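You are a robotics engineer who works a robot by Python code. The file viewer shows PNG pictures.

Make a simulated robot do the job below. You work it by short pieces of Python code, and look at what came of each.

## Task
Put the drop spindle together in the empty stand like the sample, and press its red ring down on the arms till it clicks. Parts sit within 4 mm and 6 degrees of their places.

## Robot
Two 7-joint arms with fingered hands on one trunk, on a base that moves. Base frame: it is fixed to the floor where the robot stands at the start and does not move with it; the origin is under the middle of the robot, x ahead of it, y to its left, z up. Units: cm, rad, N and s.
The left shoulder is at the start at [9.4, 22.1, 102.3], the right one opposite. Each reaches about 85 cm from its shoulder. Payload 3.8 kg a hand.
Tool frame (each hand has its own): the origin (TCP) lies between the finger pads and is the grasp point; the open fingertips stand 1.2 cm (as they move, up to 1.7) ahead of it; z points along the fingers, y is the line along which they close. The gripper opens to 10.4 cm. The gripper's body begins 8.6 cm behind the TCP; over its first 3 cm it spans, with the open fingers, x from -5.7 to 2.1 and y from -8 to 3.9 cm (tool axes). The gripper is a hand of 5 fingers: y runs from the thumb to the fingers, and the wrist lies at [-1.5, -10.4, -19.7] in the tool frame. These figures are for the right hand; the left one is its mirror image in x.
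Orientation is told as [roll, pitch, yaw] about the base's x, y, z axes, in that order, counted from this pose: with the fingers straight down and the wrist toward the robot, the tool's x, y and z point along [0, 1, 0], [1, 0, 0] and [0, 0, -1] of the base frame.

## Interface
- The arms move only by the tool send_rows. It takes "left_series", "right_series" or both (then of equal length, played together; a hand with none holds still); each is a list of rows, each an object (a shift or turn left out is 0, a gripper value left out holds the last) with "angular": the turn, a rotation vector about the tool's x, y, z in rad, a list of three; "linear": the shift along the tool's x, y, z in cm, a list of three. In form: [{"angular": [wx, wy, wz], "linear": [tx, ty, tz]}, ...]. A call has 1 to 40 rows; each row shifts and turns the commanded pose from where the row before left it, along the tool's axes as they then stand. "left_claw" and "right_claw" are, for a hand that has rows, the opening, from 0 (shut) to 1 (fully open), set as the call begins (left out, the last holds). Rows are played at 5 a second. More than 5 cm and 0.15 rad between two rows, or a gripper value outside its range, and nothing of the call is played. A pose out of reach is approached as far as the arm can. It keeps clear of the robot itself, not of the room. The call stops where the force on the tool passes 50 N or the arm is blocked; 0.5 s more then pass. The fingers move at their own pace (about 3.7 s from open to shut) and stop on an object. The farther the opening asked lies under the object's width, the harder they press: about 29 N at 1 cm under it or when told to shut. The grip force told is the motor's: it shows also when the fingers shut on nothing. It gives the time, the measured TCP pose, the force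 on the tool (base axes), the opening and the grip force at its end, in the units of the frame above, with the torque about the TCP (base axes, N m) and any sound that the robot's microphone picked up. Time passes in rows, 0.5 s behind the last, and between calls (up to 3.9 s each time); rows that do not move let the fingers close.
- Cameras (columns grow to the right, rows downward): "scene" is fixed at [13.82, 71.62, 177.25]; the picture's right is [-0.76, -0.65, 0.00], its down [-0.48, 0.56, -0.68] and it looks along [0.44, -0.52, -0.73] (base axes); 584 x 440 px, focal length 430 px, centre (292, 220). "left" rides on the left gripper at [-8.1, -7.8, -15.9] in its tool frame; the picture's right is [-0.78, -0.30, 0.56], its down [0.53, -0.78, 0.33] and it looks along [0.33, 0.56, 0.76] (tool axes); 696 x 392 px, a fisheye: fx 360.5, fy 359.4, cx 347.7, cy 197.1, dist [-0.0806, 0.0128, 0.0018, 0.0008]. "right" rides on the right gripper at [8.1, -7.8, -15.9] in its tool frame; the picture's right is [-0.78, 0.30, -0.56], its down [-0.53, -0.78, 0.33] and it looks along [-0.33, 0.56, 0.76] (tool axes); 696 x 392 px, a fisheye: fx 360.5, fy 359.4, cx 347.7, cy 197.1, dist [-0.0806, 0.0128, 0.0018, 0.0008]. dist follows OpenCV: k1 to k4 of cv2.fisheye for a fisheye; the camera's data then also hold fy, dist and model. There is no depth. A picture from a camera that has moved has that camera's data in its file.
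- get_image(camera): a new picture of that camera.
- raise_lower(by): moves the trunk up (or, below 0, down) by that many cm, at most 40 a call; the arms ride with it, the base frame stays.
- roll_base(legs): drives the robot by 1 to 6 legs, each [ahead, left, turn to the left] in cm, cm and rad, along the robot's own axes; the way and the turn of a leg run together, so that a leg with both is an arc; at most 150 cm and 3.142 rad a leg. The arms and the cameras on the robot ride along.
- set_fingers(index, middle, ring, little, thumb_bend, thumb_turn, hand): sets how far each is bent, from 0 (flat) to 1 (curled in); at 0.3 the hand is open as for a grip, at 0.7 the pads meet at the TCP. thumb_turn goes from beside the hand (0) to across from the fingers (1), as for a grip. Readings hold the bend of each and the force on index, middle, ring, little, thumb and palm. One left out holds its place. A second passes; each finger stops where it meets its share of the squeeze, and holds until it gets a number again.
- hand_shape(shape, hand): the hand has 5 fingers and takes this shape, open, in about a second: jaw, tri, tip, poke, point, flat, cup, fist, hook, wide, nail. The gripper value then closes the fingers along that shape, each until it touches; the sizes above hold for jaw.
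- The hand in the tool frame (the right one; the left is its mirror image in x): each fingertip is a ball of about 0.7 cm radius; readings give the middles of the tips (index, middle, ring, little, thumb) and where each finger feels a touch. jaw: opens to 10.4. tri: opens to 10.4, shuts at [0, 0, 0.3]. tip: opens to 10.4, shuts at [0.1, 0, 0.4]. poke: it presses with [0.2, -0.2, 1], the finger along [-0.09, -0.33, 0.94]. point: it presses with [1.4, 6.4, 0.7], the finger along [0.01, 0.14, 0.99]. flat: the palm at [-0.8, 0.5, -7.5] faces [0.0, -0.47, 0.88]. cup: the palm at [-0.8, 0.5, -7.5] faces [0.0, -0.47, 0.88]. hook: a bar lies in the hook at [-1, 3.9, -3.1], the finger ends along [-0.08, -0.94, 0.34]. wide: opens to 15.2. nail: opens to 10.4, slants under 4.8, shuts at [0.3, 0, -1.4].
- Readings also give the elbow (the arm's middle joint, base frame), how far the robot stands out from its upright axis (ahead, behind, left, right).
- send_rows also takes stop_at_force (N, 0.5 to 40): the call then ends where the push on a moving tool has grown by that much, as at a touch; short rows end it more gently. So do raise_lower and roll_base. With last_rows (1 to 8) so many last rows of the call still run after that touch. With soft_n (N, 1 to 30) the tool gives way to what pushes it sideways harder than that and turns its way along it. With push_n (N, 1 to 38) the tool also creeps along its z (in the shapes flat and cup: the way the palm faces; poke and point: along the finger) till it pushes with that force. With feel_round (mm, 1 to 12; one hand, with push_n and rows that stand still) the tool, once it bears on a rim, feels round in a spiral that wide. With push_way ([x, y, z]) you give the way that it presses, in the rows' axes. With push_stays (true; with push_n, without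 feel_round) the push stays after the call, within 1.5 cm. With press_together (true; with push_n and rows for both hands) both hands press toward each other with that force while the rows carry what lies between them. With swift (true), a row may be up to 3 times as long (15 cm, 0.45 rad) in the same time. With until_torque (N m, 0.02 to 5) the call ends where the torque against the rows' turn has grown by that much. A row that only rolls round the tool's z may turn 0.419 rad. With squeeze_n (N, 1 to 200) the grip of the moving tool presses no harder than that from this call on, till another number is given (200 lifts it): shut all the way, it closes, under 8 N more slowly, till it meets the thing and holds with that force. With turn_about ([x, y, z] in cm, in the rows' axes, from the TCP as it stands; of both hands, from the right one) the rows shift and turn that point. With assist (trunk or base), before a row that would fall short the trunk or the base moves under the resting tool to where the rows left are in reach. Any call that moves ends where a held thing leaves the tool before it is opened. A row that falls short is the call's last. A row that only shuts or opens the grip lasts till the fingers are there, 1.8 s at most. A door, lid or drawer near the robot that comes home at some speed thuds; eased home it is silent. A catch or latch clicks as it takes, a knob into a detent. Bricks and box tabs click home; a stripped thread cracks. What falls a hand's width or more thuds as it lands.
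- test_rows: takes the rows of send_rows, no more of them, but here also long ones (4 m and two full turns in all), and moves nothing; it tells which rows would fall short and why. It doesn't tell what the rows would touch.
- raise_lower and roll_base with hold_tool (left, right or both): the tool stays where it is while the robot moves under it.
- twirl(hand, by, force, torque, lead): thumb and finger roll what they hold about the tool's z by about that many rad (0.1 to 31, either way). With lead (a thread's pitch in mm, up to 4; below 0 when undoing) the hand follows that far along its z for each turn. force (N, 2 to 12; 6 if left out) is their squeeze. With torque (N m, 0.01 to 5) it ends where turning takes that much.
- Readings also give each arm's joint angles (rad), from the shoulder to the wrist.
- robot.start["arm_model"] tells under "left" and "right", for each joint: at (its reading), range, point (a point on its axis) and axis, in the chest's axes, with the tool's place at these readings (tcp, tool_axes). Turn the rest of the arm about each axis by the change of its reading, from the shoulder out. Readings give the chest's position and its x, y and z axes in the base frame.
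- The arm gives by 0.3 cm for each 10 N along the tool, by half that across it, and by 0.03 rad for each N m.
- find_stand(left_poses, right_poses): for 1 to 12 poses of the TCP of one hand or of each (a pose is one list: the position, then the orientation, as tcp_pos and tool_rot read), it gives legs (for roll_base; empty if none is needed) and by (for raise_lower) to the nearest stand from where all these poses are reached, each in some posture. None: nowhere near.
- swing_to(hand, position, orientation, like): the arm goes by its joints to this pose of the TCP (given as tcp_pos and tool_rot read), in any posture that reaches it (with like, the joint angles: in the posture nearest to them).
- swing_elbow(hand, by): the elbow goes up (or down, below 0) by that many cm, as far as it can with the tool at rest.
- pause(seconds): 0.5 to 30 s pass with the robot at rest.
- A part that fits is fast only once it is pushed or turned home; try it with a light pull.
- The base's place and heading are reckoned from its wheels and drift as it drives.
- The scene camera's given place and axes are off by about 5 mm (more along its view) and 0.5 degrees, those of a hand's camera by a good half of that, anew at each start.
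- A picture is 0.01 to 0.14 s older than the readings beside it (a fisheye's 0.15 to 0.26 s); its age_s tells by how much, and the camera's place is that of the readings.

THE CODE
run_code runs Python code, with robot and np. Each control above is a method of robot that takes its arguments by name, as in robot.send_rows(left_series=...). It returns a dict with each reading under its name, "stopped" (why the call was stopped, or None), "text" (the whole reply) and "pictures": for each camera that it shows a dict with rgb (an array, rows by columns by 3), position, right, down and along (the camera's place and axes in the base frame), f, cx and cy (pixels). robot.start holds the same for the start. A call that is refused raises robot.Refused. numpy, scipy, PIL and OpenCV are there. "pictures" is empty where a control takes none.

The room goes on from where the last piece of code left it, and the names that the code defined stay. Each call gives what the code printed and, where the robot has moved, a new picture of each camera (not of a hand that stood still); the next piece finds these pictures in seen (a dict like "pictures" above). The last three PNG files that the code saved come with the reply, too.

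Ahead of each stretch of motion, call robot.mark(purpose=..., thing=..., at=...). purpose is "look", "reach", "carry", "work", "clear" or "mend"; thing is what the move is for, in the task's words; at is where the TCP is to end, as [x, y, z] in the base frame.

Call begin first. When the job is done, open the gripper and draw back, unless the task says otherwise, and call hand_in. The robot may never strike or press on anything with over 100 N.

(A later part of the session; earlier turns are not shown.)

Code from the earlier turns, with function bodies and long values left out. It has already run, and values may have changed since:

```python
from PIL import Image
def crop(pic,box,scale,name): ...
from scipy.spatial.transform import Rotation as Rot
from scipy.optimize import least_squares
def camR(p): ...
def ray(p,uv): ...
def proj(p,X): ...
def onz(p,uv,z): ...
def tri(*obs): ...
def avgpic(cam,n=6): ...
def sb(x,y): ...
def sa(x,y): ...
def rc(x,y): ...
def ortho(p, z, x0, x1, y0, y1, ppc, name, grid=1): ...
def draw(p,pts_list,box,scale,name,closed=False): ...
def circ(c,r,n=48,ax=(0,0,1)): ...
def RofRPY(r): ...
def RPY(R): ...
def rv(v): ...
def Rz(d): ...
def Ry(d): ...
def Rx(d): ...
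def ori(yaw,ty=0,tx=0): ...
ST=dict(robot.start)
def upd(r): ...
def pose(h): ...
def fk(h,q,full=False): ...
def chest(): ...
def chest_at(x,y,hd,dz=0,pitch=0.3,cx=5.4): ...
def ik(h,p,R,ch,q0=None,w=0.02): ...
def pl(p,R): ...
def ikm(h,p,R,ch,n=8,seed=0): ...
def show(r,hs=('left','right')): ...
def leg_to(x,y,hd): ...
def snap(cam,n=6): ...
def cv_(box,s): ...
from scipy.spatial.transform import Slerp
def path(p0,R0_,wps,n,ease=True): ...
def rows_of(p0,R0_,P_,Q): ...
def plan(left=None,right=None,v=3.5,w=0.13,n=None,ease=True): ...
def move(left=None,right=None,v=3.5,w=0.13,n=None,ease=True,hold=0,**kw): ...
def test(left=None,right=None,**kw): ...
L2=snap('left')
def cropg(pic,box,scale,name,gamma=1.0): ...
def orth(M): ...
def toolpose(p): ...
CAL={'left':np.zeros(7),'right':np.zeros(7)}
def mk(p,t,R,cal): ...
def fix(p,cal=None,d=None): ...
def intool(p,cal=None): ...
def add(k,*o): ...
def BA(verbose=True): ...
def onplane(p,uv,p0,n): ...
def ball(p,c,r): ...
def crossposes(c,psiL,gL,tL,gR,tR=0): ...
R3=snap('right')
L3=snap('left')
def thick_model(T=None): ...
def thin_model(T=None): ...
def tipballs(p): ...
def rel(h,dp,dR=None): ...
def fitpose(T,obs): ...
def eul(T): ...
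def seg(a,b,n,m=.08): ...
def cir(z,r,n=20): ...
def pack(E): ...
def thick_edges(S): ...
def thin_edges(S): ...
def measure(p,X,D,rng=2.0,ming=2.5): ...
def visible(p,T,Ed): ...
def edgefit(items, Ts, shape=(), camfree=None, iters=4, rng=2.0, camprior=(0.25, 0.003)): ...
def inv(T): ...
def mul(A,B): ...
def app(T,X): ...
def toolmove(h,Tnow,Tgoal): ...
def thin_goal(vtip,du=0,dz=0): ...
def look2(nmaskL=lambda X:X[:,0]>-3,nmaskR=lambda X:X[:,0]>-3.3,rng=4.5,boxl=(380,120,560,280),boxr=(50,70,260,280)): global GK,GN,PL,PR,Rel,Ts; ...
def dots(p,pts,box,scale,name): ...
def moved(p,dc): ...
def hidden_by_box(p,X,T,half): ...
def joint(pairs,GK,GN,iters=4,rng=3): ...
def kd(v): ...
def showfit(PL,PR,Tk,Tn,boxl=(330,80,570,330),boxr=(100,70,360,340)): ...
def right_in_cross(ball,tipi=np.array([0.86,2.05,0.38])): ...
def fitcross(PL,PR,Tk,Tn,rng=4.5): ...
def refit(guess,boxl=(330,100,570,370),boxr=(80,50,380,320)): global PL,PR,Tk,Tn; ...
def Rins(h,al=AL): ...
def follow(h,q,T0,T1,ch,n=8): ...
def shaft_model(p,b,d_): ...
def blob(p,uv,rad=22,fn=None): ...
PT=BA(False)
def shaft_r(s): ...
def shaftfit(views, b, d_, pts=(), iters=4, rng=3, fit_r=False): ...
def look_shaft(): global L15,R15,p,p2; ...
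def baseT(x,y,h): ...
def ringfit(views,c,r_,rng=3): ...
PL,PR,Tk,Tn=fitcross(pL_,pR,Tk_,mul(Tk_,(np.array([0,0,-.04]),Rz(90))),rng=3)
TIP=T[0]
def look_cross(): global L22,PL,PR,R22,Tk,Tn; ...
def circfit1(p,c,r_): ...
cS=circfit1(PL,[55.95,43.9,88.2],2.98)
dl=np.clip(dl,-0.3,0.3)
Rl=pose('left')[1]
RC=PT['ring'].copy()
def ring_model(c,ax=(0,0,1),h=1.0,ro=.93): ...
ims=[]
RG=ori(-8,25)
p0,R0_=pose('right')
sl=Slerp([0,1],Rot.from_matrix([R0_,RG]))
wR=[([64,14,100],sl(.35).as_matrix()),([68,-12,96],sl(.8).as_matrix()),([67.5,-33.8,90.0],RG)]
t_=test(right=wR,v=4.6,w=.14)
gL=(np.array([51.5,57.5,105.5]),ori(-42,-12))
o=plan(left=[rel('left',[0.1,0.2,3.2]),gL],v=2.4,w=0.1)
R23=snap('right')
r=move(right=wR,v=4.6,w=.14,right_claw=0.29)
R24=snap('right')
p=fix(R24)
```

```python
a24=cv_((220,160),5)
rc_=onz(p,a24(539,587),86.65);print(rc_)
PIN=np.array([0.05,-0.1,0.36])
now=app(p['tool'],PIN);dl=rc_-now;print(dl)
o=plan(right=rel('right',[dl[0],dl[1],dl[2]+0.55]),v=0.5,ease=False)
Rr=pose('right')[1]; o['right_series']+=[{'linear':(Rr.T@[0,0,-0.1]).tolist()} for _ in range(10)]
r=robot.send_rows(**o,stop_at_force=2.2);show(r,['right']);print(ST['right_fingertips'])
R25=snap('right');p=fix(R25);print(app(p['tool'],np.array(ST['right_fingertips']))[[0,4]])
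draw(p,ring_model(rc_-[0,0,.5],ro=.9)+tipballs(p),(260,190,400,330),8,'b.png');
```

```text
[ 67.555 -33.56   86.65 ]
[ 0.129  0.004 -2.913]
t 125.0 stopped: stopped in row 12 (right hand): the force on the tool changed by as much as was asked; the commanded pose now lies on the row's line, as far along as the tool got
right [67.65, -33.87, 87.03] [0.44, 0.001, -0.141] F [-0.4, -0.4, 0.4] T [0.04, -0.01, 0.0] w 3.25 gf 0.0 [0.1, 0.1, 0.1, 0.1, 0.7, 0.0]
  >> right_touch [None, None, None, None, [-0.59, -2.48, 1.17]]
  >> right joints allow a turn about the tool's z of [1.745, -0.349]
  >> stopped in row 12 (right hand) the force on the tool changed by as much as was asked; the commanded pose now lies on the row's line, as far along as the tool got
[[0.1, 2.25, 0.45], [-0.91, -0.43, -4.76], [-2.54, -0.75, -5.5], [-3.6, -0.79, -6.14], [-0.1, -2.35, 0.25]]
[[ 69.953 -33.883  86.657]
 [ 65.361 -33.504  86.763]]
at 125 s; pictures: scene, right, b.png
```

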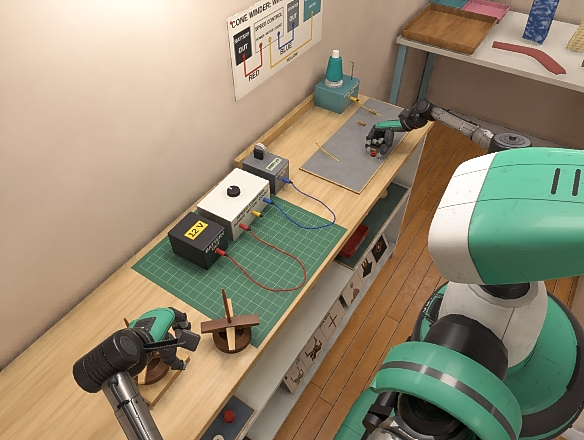

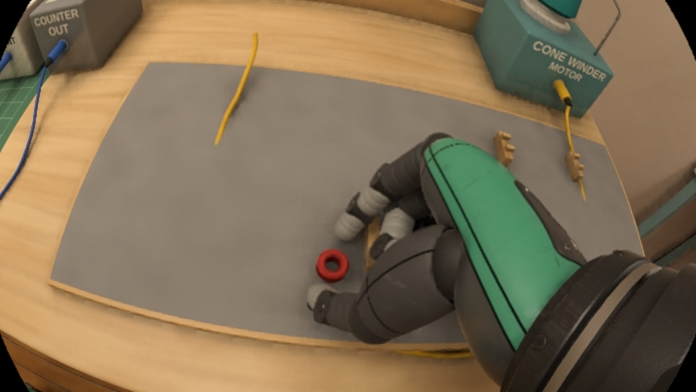

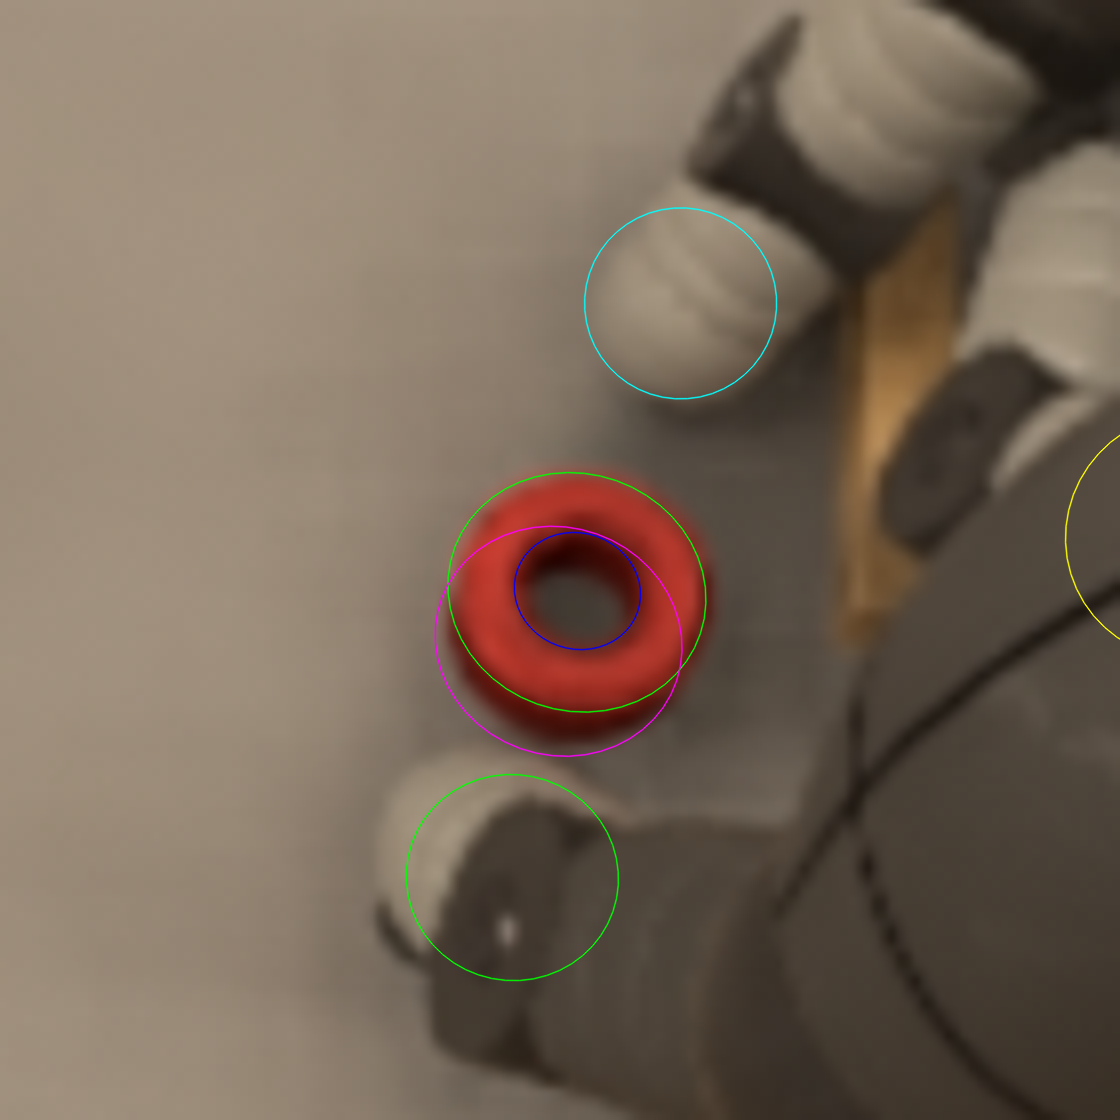

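```python
down=(pose('right')[1].T@[0,0,-1.]).tolist()
r=robot.send_rows(right_series=[{} for _ in range(7)],right_claw=0.0,squeeze_n=4,push_n=2.5,push_way=down);show(r,['right']);print(ST['right_fingertips'])
R26=snap('right');crop(R26,(260,190,400,330),7,'a.png')
if ST['right_grip_width']>0.9:
    robot.mark(purpose='carry',thing='the red ring onto the shaft',at=[56,43.8,93])
    r=move(right=rel('right',[0,0,2.0]),v=0.6);print(ST['right_fingertips'])
    R27=snap('right');crop(R27,(260,190,400,330),7,'b.png')
```

```text
t 127.7 stopped: None
right [67.66, -33.87, 87.07] [0.44, 0.0, -0.143] F [-1.2, 0.3, 3.0] T [-0.01, -0.04, 0.04] w 0.99 gf 4.0 [5.9, 0.1, 0.1, 0.0, 4.9, 0.0]
  >> left_mean force [0.14, -0.12, 0.07]
  >> right_mean force [-0.31, 0.16, 2.26]
  >> right_touch [[0.02, 0.94, 0.48], None, None, None, [-0.04, -0.93, 0.32]]
  >> right joints allow a turn about the tool's z of [1.745, -0.349]
[[0.06, 1.34, 0.46], [-0.87, -0.4, -5.35], [-2.48, -0.55, -6.19], [-3.75, -0.67, -6.74], [0.03, -1.47, 0.35]]
t 129.5 stopped: None
right [67.62, -33.73, 88.86] [0.44, 0.001, -0.143] F [-0.1, 0.6, 0.2] T [0.04, 0.01, -0.03] w 0.98 gf 3.1 [4.0, 0.0, 0.1, 0.0, 4.0, 0.0]
  >> right_touch [[0.12, 0.8, 0.41], None, None, None, [0.09, -0.97, 0.24]]
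  >> right joints allow a turn about the tool's z of [1.745, -0.349]
[[0.04, 1.28, 0.47], [-0.87, -0.4, -5.35], [-2.5, -0.64, -6.14], [-3.65, -0.65, -6.66], [0.13, -1.46, 0.27]]
at 130 s; pictures: scene, right, a.png, b.png
```

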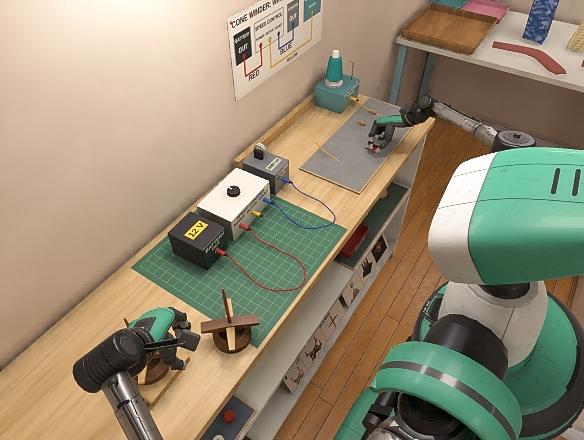

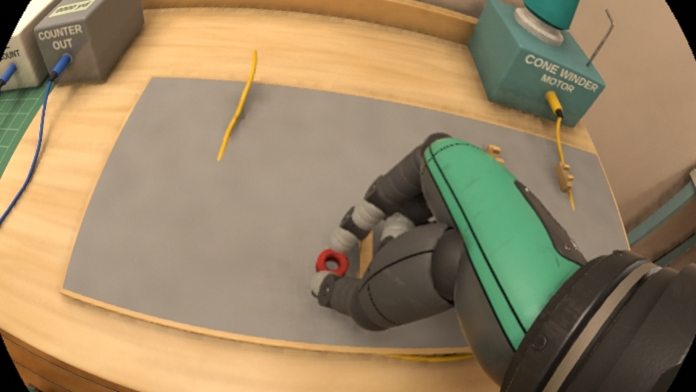

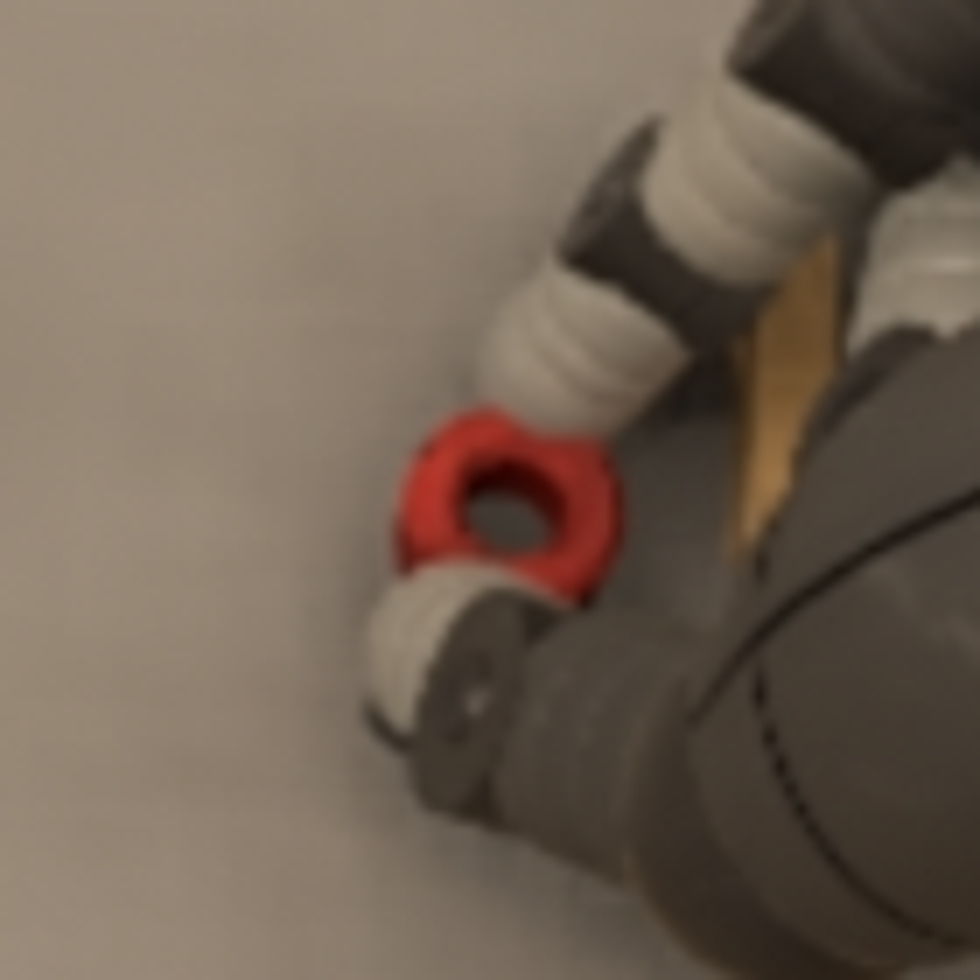

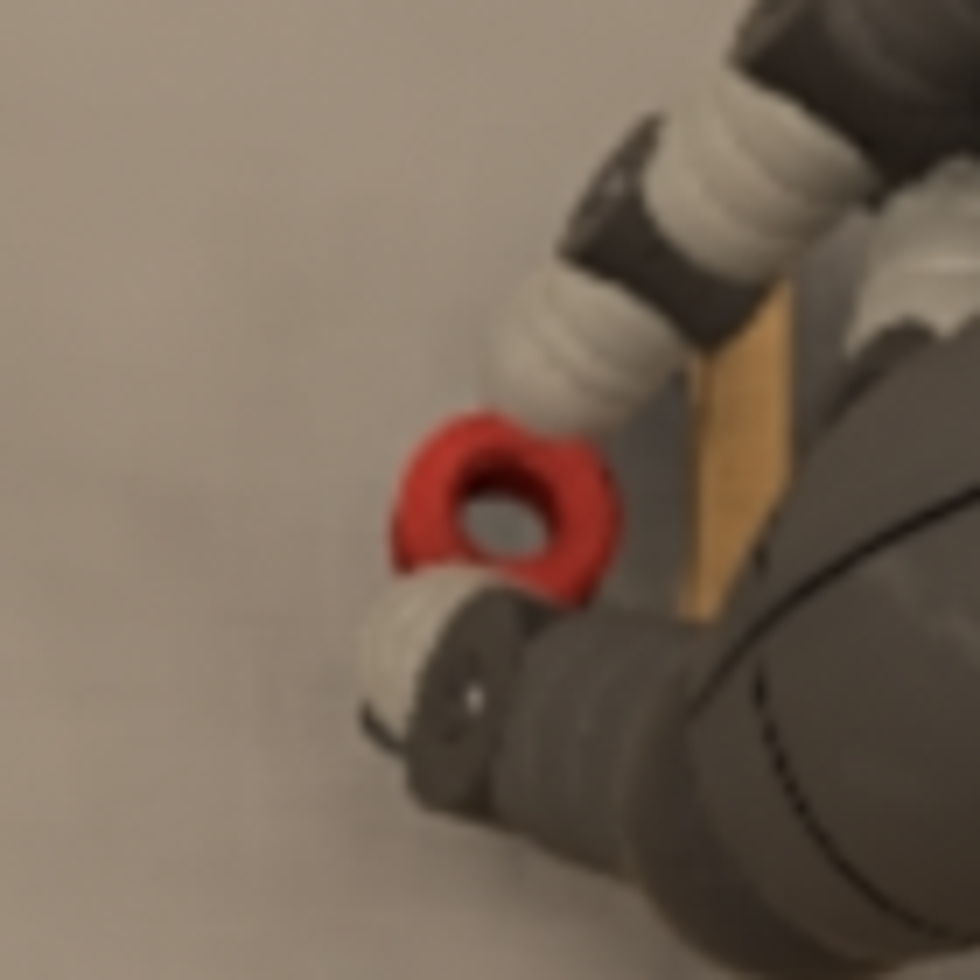

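```python
p=fix(R27)
GRax=p['tool'][1].T@np.array([0,0,1.]); pi_=intool(R27)
GRtop=onplane(pi_,(260+507/7,190+514/7),np.array([0.05,-0.08,0.36]),GRax);print(GRtop,GRax)
TIP=np.array([56.03,43.85,104.65])
def ringpose(top,psi): 
    R=ori(psi,25); return (np.array(top)-R@GRtop,R)
for psi in (-10,-25):
    wR=[([68,-12,96],ori(-8,25)),([64,18,104],ori(psi,25)),ringpose(TIP+[0.3,-2.0,2.2],psi)]
    print(psi);test(right=wR,v=4.0,w=.14)
    test(right=wR+[ringpose([56,43.85,92.3],psi)],v=4.5,w=.14)
    for z in (106,92.3): print(ikm('right',*ringpose([56,43.85,z],psi),chest(),n=4))
```

```text
[ 0.104 -0.175  0.386] [ 0.426 -0.002 -0.905]
-10
every row is in reach
right fingertips at the last pose, as now bent (base frame): [[57.5, 41.5, 106.8], [55.2, 38.5, 111.6], [54.7, 36.8, 111.6], [54.4, 35.6, 111.7], [54.7, 41.9, 106.9]]
every row is in reach
right fingertips at the last pose, as now bent (base frame): [[57.2, 43.4, 92.3], [54.9, 40.4, 97.1], [54.4, 38.7, 97.1], [54.1, 37.5, 97.1], [54.4, 43.9, 92.3]]
(array([ 1.974,  0.11 , -1.602,  1.679,  1.091, -1.386,  2.076]), np.float64(0.00018981762679328216), array([ 44.554,   2.902, 123.709]), np.float64(0.511235075067703))
(array([ 1.71 ,  0.094, -1.748,  1.691, -2.358,  1.305, -0.934]), np.float64(0.007687124347082213), array([ 45.577,   3.437, 115.633]), np.float64(0.4953507104651353))
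-25
every row is in reach
right fingertips at the last pose, as now bent (base frame): [[57.4, 41.1, 106.8], [54.4, 38.8, 111.6], [53.5, 37.3, 111.6], [52.9, 36.2, 111.7], [54.8, 42.2, 106.9]]
every row is in reach
right fingertips at the last pose, as now bent (base frame): [[57.0, 43.1, 92.3], [54.1, 40.8, 97.1], [53.2, 39.3, 97.1], [52.5, 38.2, 97.1], [54.5, 44.2, 92.4]]
(array([ 2.095, -0.015, -1.697,  1.596,  1.202, -1.49 ,  2.337]), np.float64(0.0002265615028673038), array([ 42.935,   6.394, 126.736]), np.float64(0.38594291954507687))
(array([ 1.8  , -0.044, -1.825,  1.608, -2.242,  1.443, -0.667]), np.float64(0.0029185383454151145), array([ 44.776,   7.347, 118.029]), np.float64(0.3577845951623999))
at 130 s; pictures: scene
```

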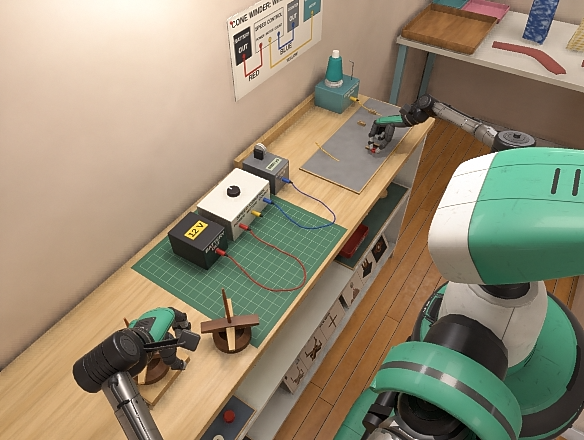

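```python
wR=[([68,-12,96],ori(-8,25)),([64,18,104.5],ori(-10,25)),ringpose(TIP+[0.3,-1.8,2.2],-10)]
r=move(right=wR,v=3.8,w=.14);print(ST['right_joint angles'])
R28=snap('right');L28=snap('left')
pR,pL_=fix(R28),fix(L28)
rt=app(pR['tool'],GRtop);ax=pR['tool'][1]@GRax
bxR=(260,210,380,350);bxL=(350,10,440,110)
draw(pR,ring_model(rt-.48*ax,ax,h=.96,ro=.9)+[TIP],bxR,8,'a.png');draw(pL_,ring_model(rt-.48*ax,ax,h=.96,ro=.9)+[TIP],bxL,11,'b.png');
```

```text
t 135.0 stopped: None
right [56.0, 41.71, 107.07] [0.432, -0.001, -0.167] F [0.2, 0.7, -0.7] T [-0.03, 0.04, -0.01] w 1.0 gf 2.5 [4.0, 0.0, 0.0, 0.1, 4.0, 0.1]
  >> right_touch [[0.11, 0.84, 0.4], None, None, None, [0.09, -0.87, 0.33]]
  >> right joints allow a turn about the tool's z of [1.571, -4.189]
[1.555, 0.101, -1.201, 1.744, 0.733, -1.703, 1.822]
at 135 s; pictures: scene, right, a.png, b.png
```

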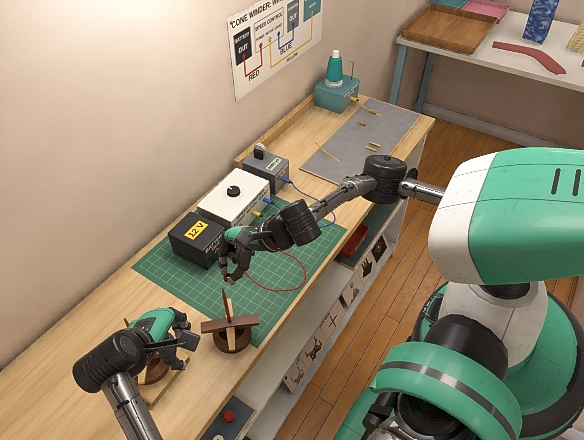

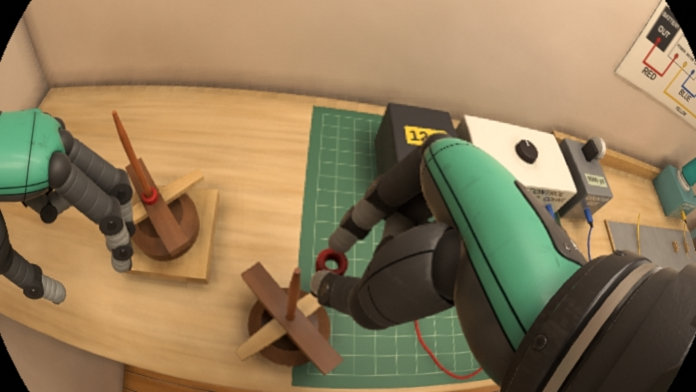

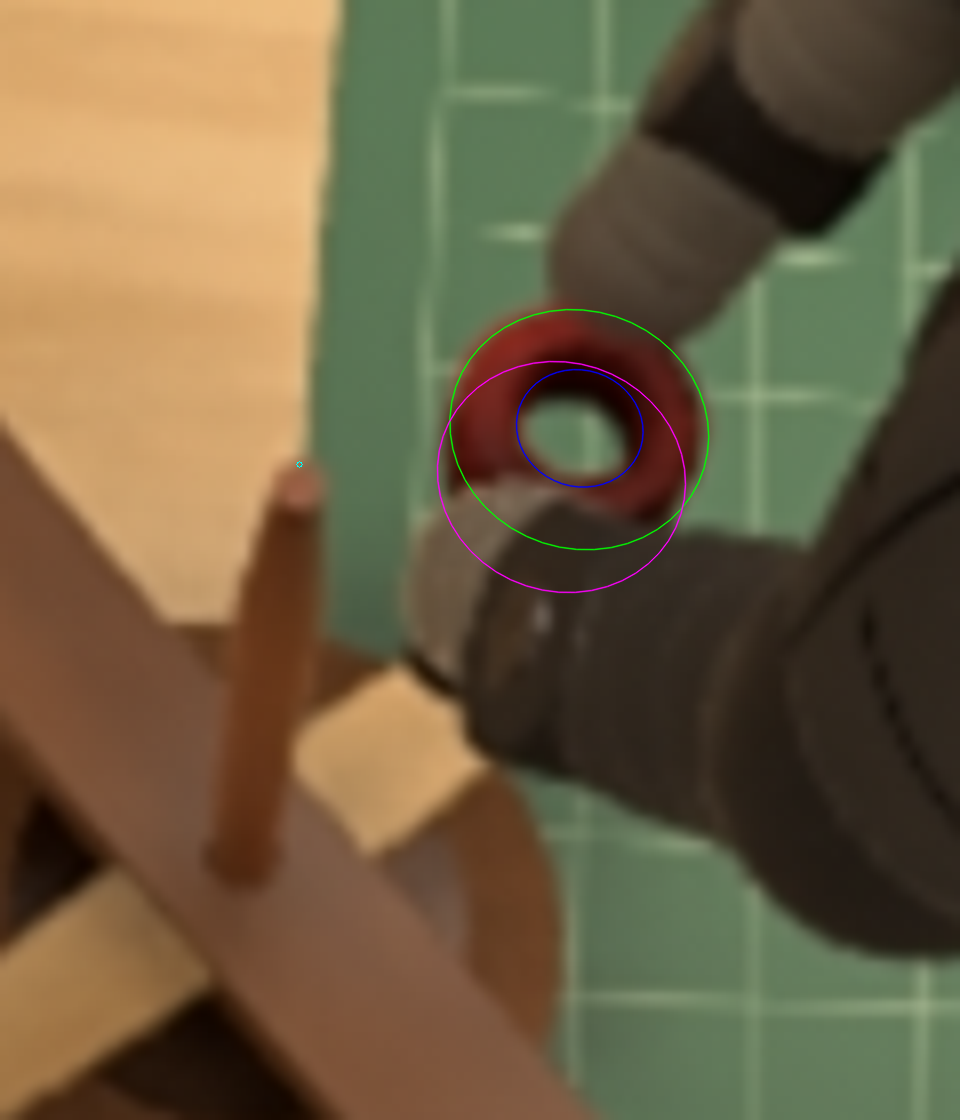

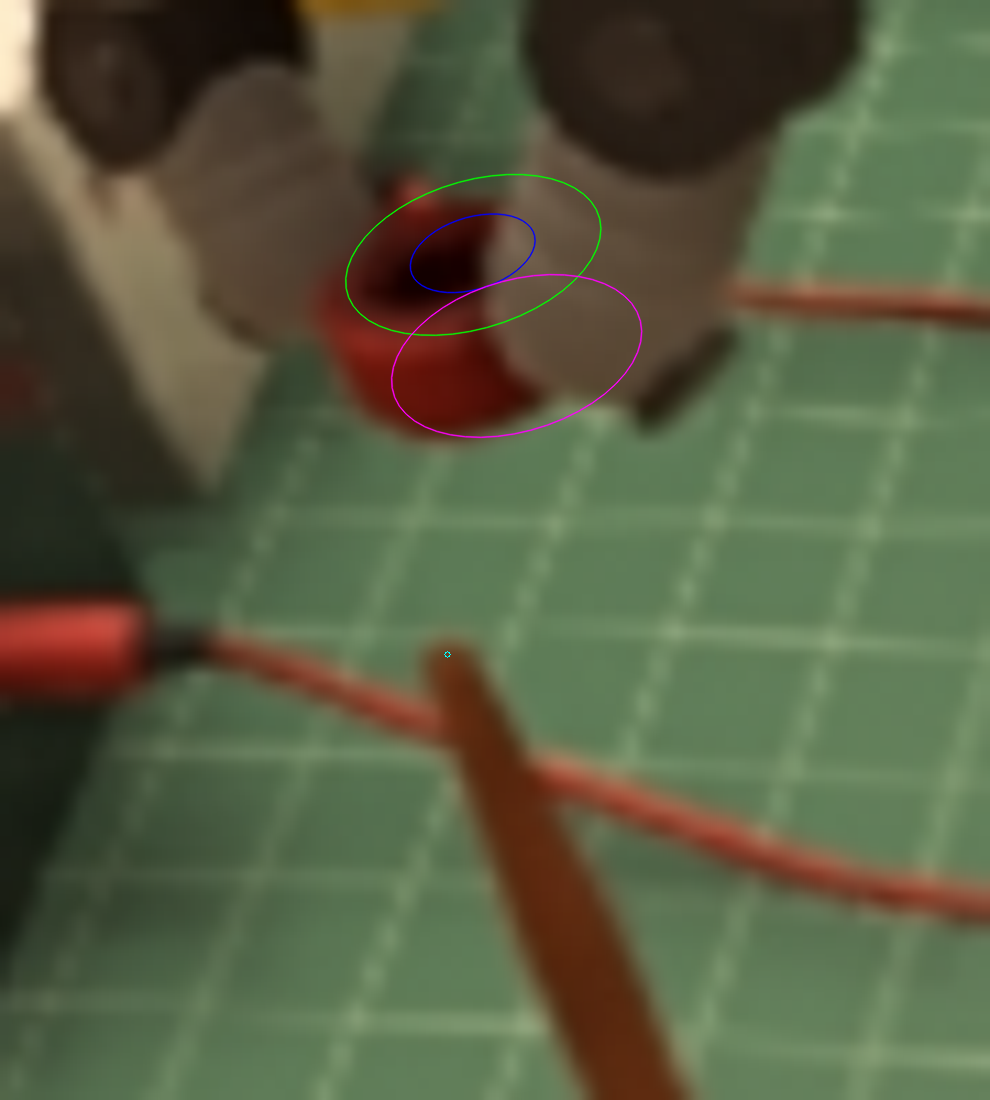

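```python
aR=cv_(bxR,8);aL=cv_(bxL,11)
Tt_=tri((pR,aR(298,484)),(pL_,aL(448,657)));Tr_=tri((pR,aR(577,425)),(pL_,aL(442,265)));print(Tt_,Tr_,Tt_[0]-Tr_[0])
print('by heights',onz(pR,aR(298,484),104.68)-onz(pR,aR(577,425),rt[2]),onz(pL_,aL(448,657),104.68)-onz(pL_,aL(442,265),rt[2]))
dl=Tt_[0]-Tr_[0]
r=move(right=[rel('right',[dl[0]*.9,dl[1]*.9,-0.3]),rel('right',dl+[0,0,1.25])],v=0.45)
R29=snap('right');L29=snap('left')
cropg(R29,bxR,8,'a.png',.65);cropg(L29,(350,20,440,110),11,'b.png',.65)
```

```text
(array([ 55.948,  43.851, 104.629]), [array([-0.2, -1.1]), array([0.9, 0.1])]) (array([ 56.051,  42.014, 106.736]), [array([-0.3, -1.6]), array([1.2, 0.1])]) [-0.103  1.836 -2.106]
by heights [-0.06   1.833 -2.155] [-0.081  1.774 -2.155]
t 136.8 stopped: None
right [56.09, 43.45, 106.23] [0.433, 0.0, -0.172] F [0.1, 0.4, 1.0] T [-0.02, 0.01, 0.01] w 1.0 gf 2.7 [4.1, 0.0, 0.0, 0.0, 3.9, 0.1]
  >> right_touch [[0.14, 0.77, 0.43], None, None, None, [0.13, -0.95, 0.24]]
  >> right joints allow a turn about the tool's z of [1.745, -3.491]
at 137 s; pictures: scene, right, a.png, b.png
```

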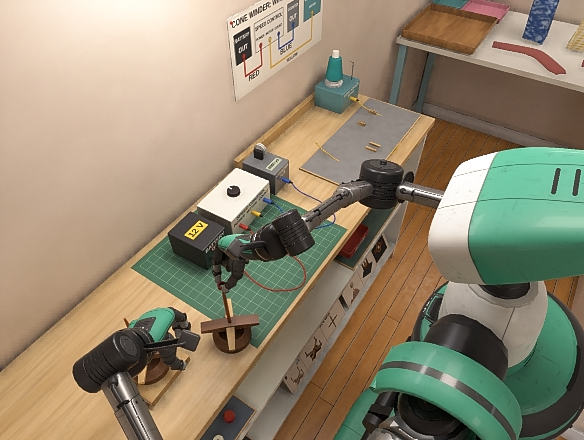

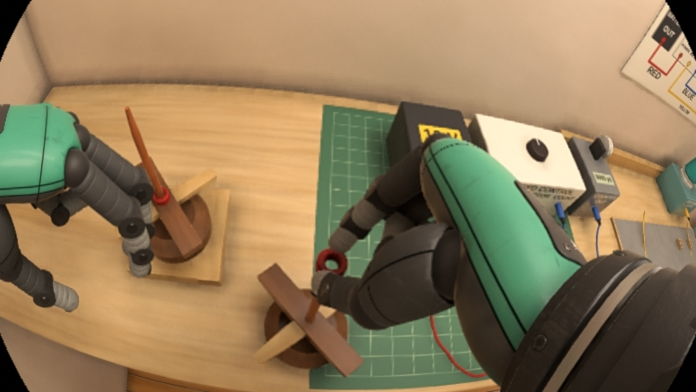

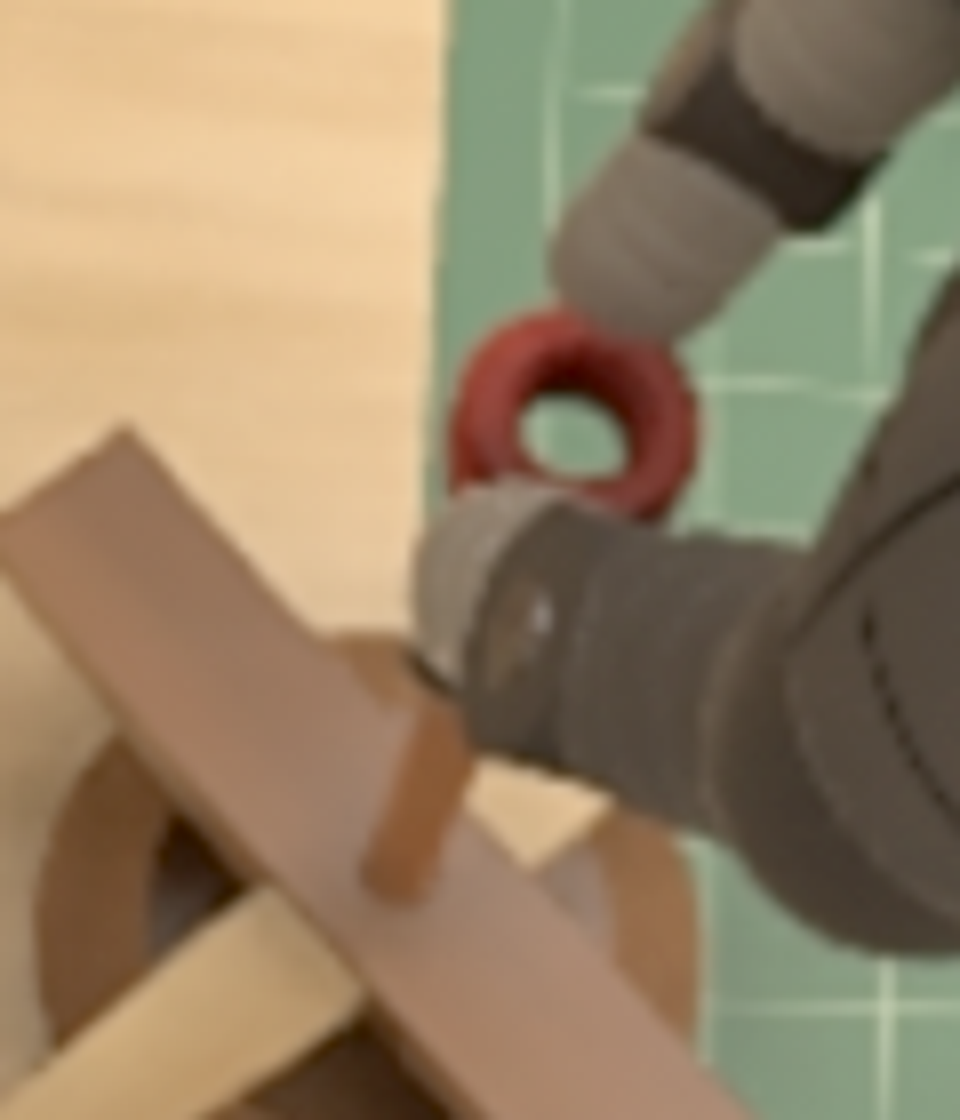

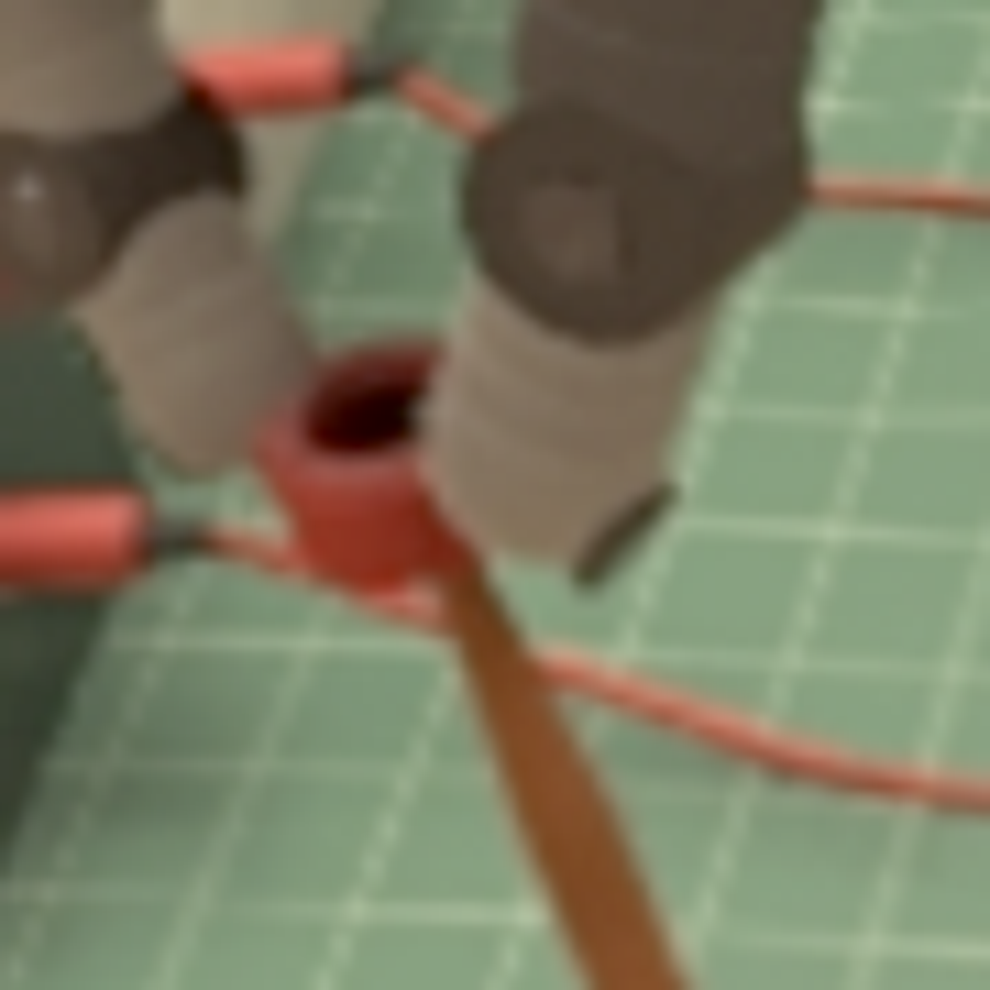

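```python
r=move(right=[rel('right',[-.07,-.04,-0.2]),rel('right',[-.07,-.04,-4.6])],v=0.25,ease=False,stop_at_force=2.0)
R30=snap('right');L30=snap('left')
cropg(R30,bxR,8,'a.png',.65);cropg(L30,(350,40,460,170),8,'b.png',.65)
```

```text
t 141.3 stopped: None
right [55.89, 43.46, 101.71] [0.433, 0.0, -0.172] F [-0.3, 0.4, 0.8] T [-0.02, -0.02, 0.01] w 1.0 gf 2.4 [4.1, 0.1, 0.0, 0.0, 3.9, 0.2]
  >> right_touch [[0.11, 0.81, 0.41], None, None, None, [0.15, -0.91, 0.32]]
  >> right joints allow a turn about the tool's z of [1.571, -1.396]
at 141 s; pictures: scene, right, a.png, b.png
```

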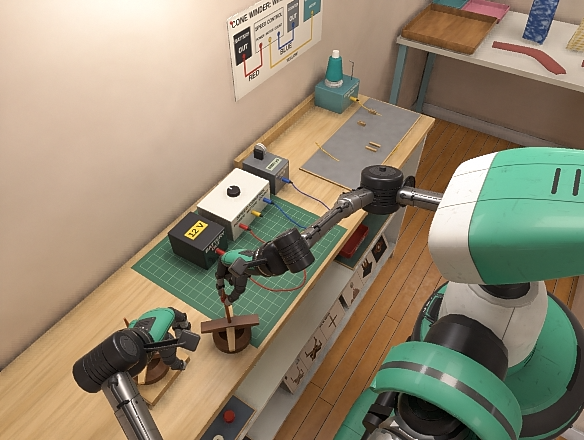

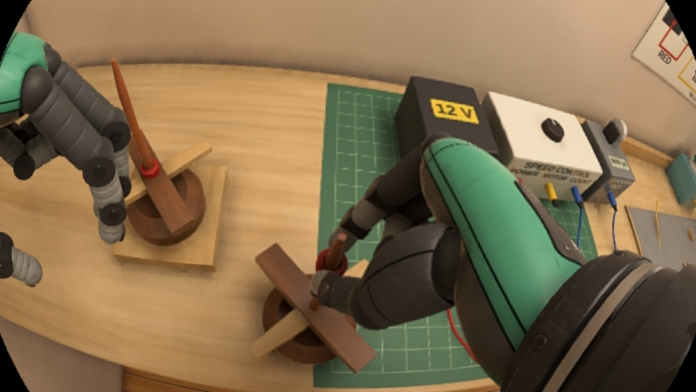

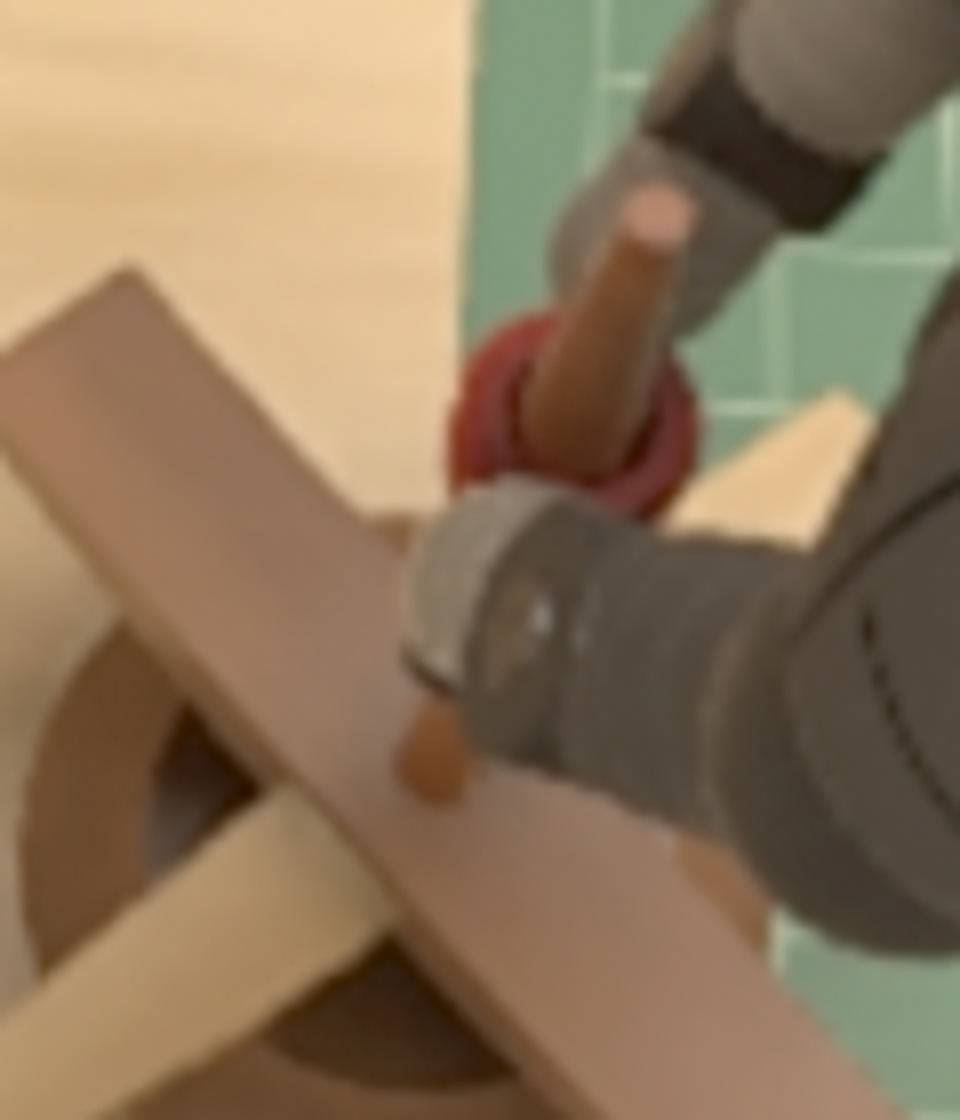

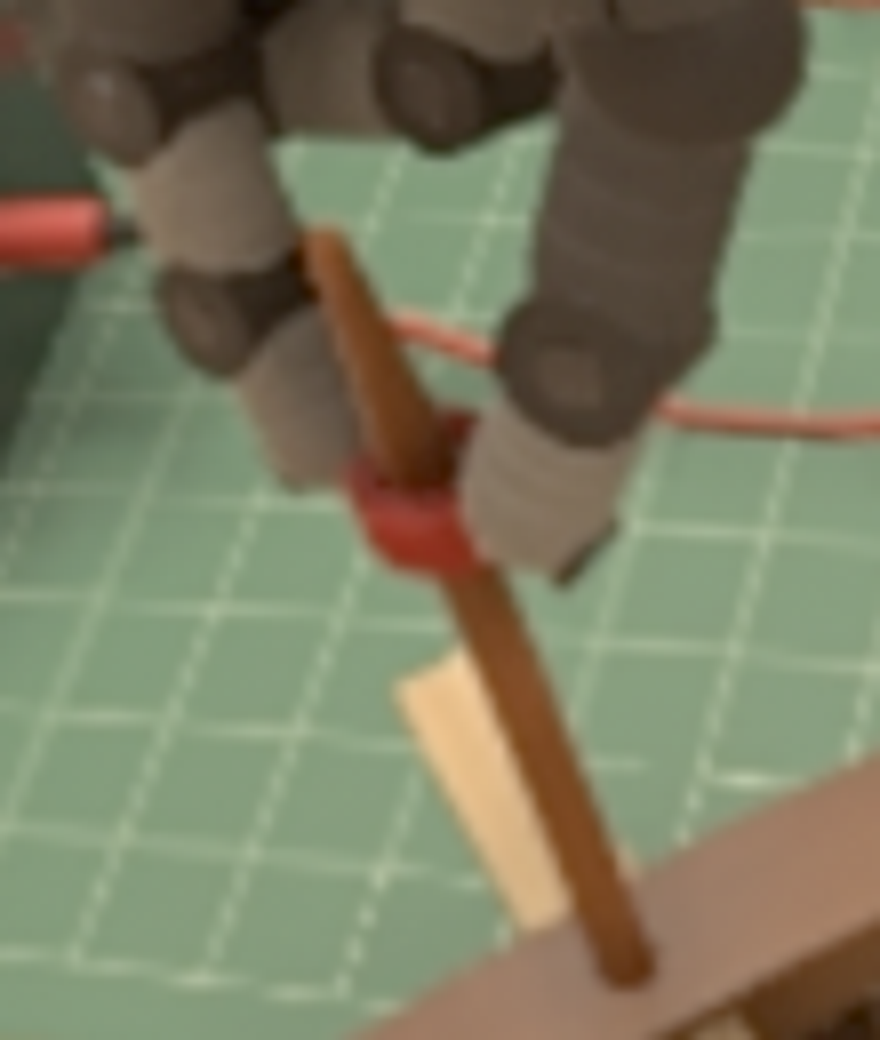

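```python
o=plan(right=rel('right',[0,0,-7.8]),v=0.5,ease=False)
Rr=pose('right')[1]; o['right_series']+=[{'linear':(Rr.T@[0,0,-0.12]).tolist()} for _ in range(11)]
print(robot.test_rows(**o)['text'][:200])
r=robot.send_rows(**o,stop_at_force=2.4);show(r,['right']);print(ST['right_fingertips'])
def look_ring():
    global R31,L31
    R31=snap('right');L31=snap('left')
    cropg(R31,(240,170,420,350),6,'a.png',.65);cropg(L31,(385,110,475,200),12,'b.png',.65)
    print(fix(R31)['tool'][0])
look_ring()
```

```text
every row is in reach
right fingertips at the last pose, as now bent (base frame): [[57.3, 43.6, 92.3], [55.2, 40.6, 97.2], [54.6, 38.9, 97.1], [54.3, 37.7, 97.2], [54.6, 44.1, 92.3]]
t 147.2 stopped: stopped in row 27 (right hand): the force on the tool changed by as much as was asked; the commanded pose now lies on the row's line, as far along as the tool got
right [55.98, 43.49, 92.88] [0.433, 0.0, -0.172] F [0.0, -0.5, 0.8] T [0.03, 0.0, -0.03] w 0.98 gf 3.0 [4.1, 0.0, 0.1, 0.1, 4.2, 0.1]
  >> right_touch [[0.17, 0.76, 0.36], None, None, None, [0.1, -0.92, 0.32]]
  >> right joints allow a turn about the tool's z of [1.745, -3.316]
  >> heard snap
  >> stopped in row 27 (right hand) the force on the tool changed by as much as was asked; the commanded pose now lies on the row's line, as far along as the tool got
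[[0.04, 1.28, 0.47], [-0.77, -0.22, -5.43], [-2.5, -0.64, -6.14], [-3.65, -0.65, -6.66], [0.07, -1.52, 0.37]]
[55.991 43.585 92.921]
at 147 s; pictures: scene, right, a.png, b.png
```

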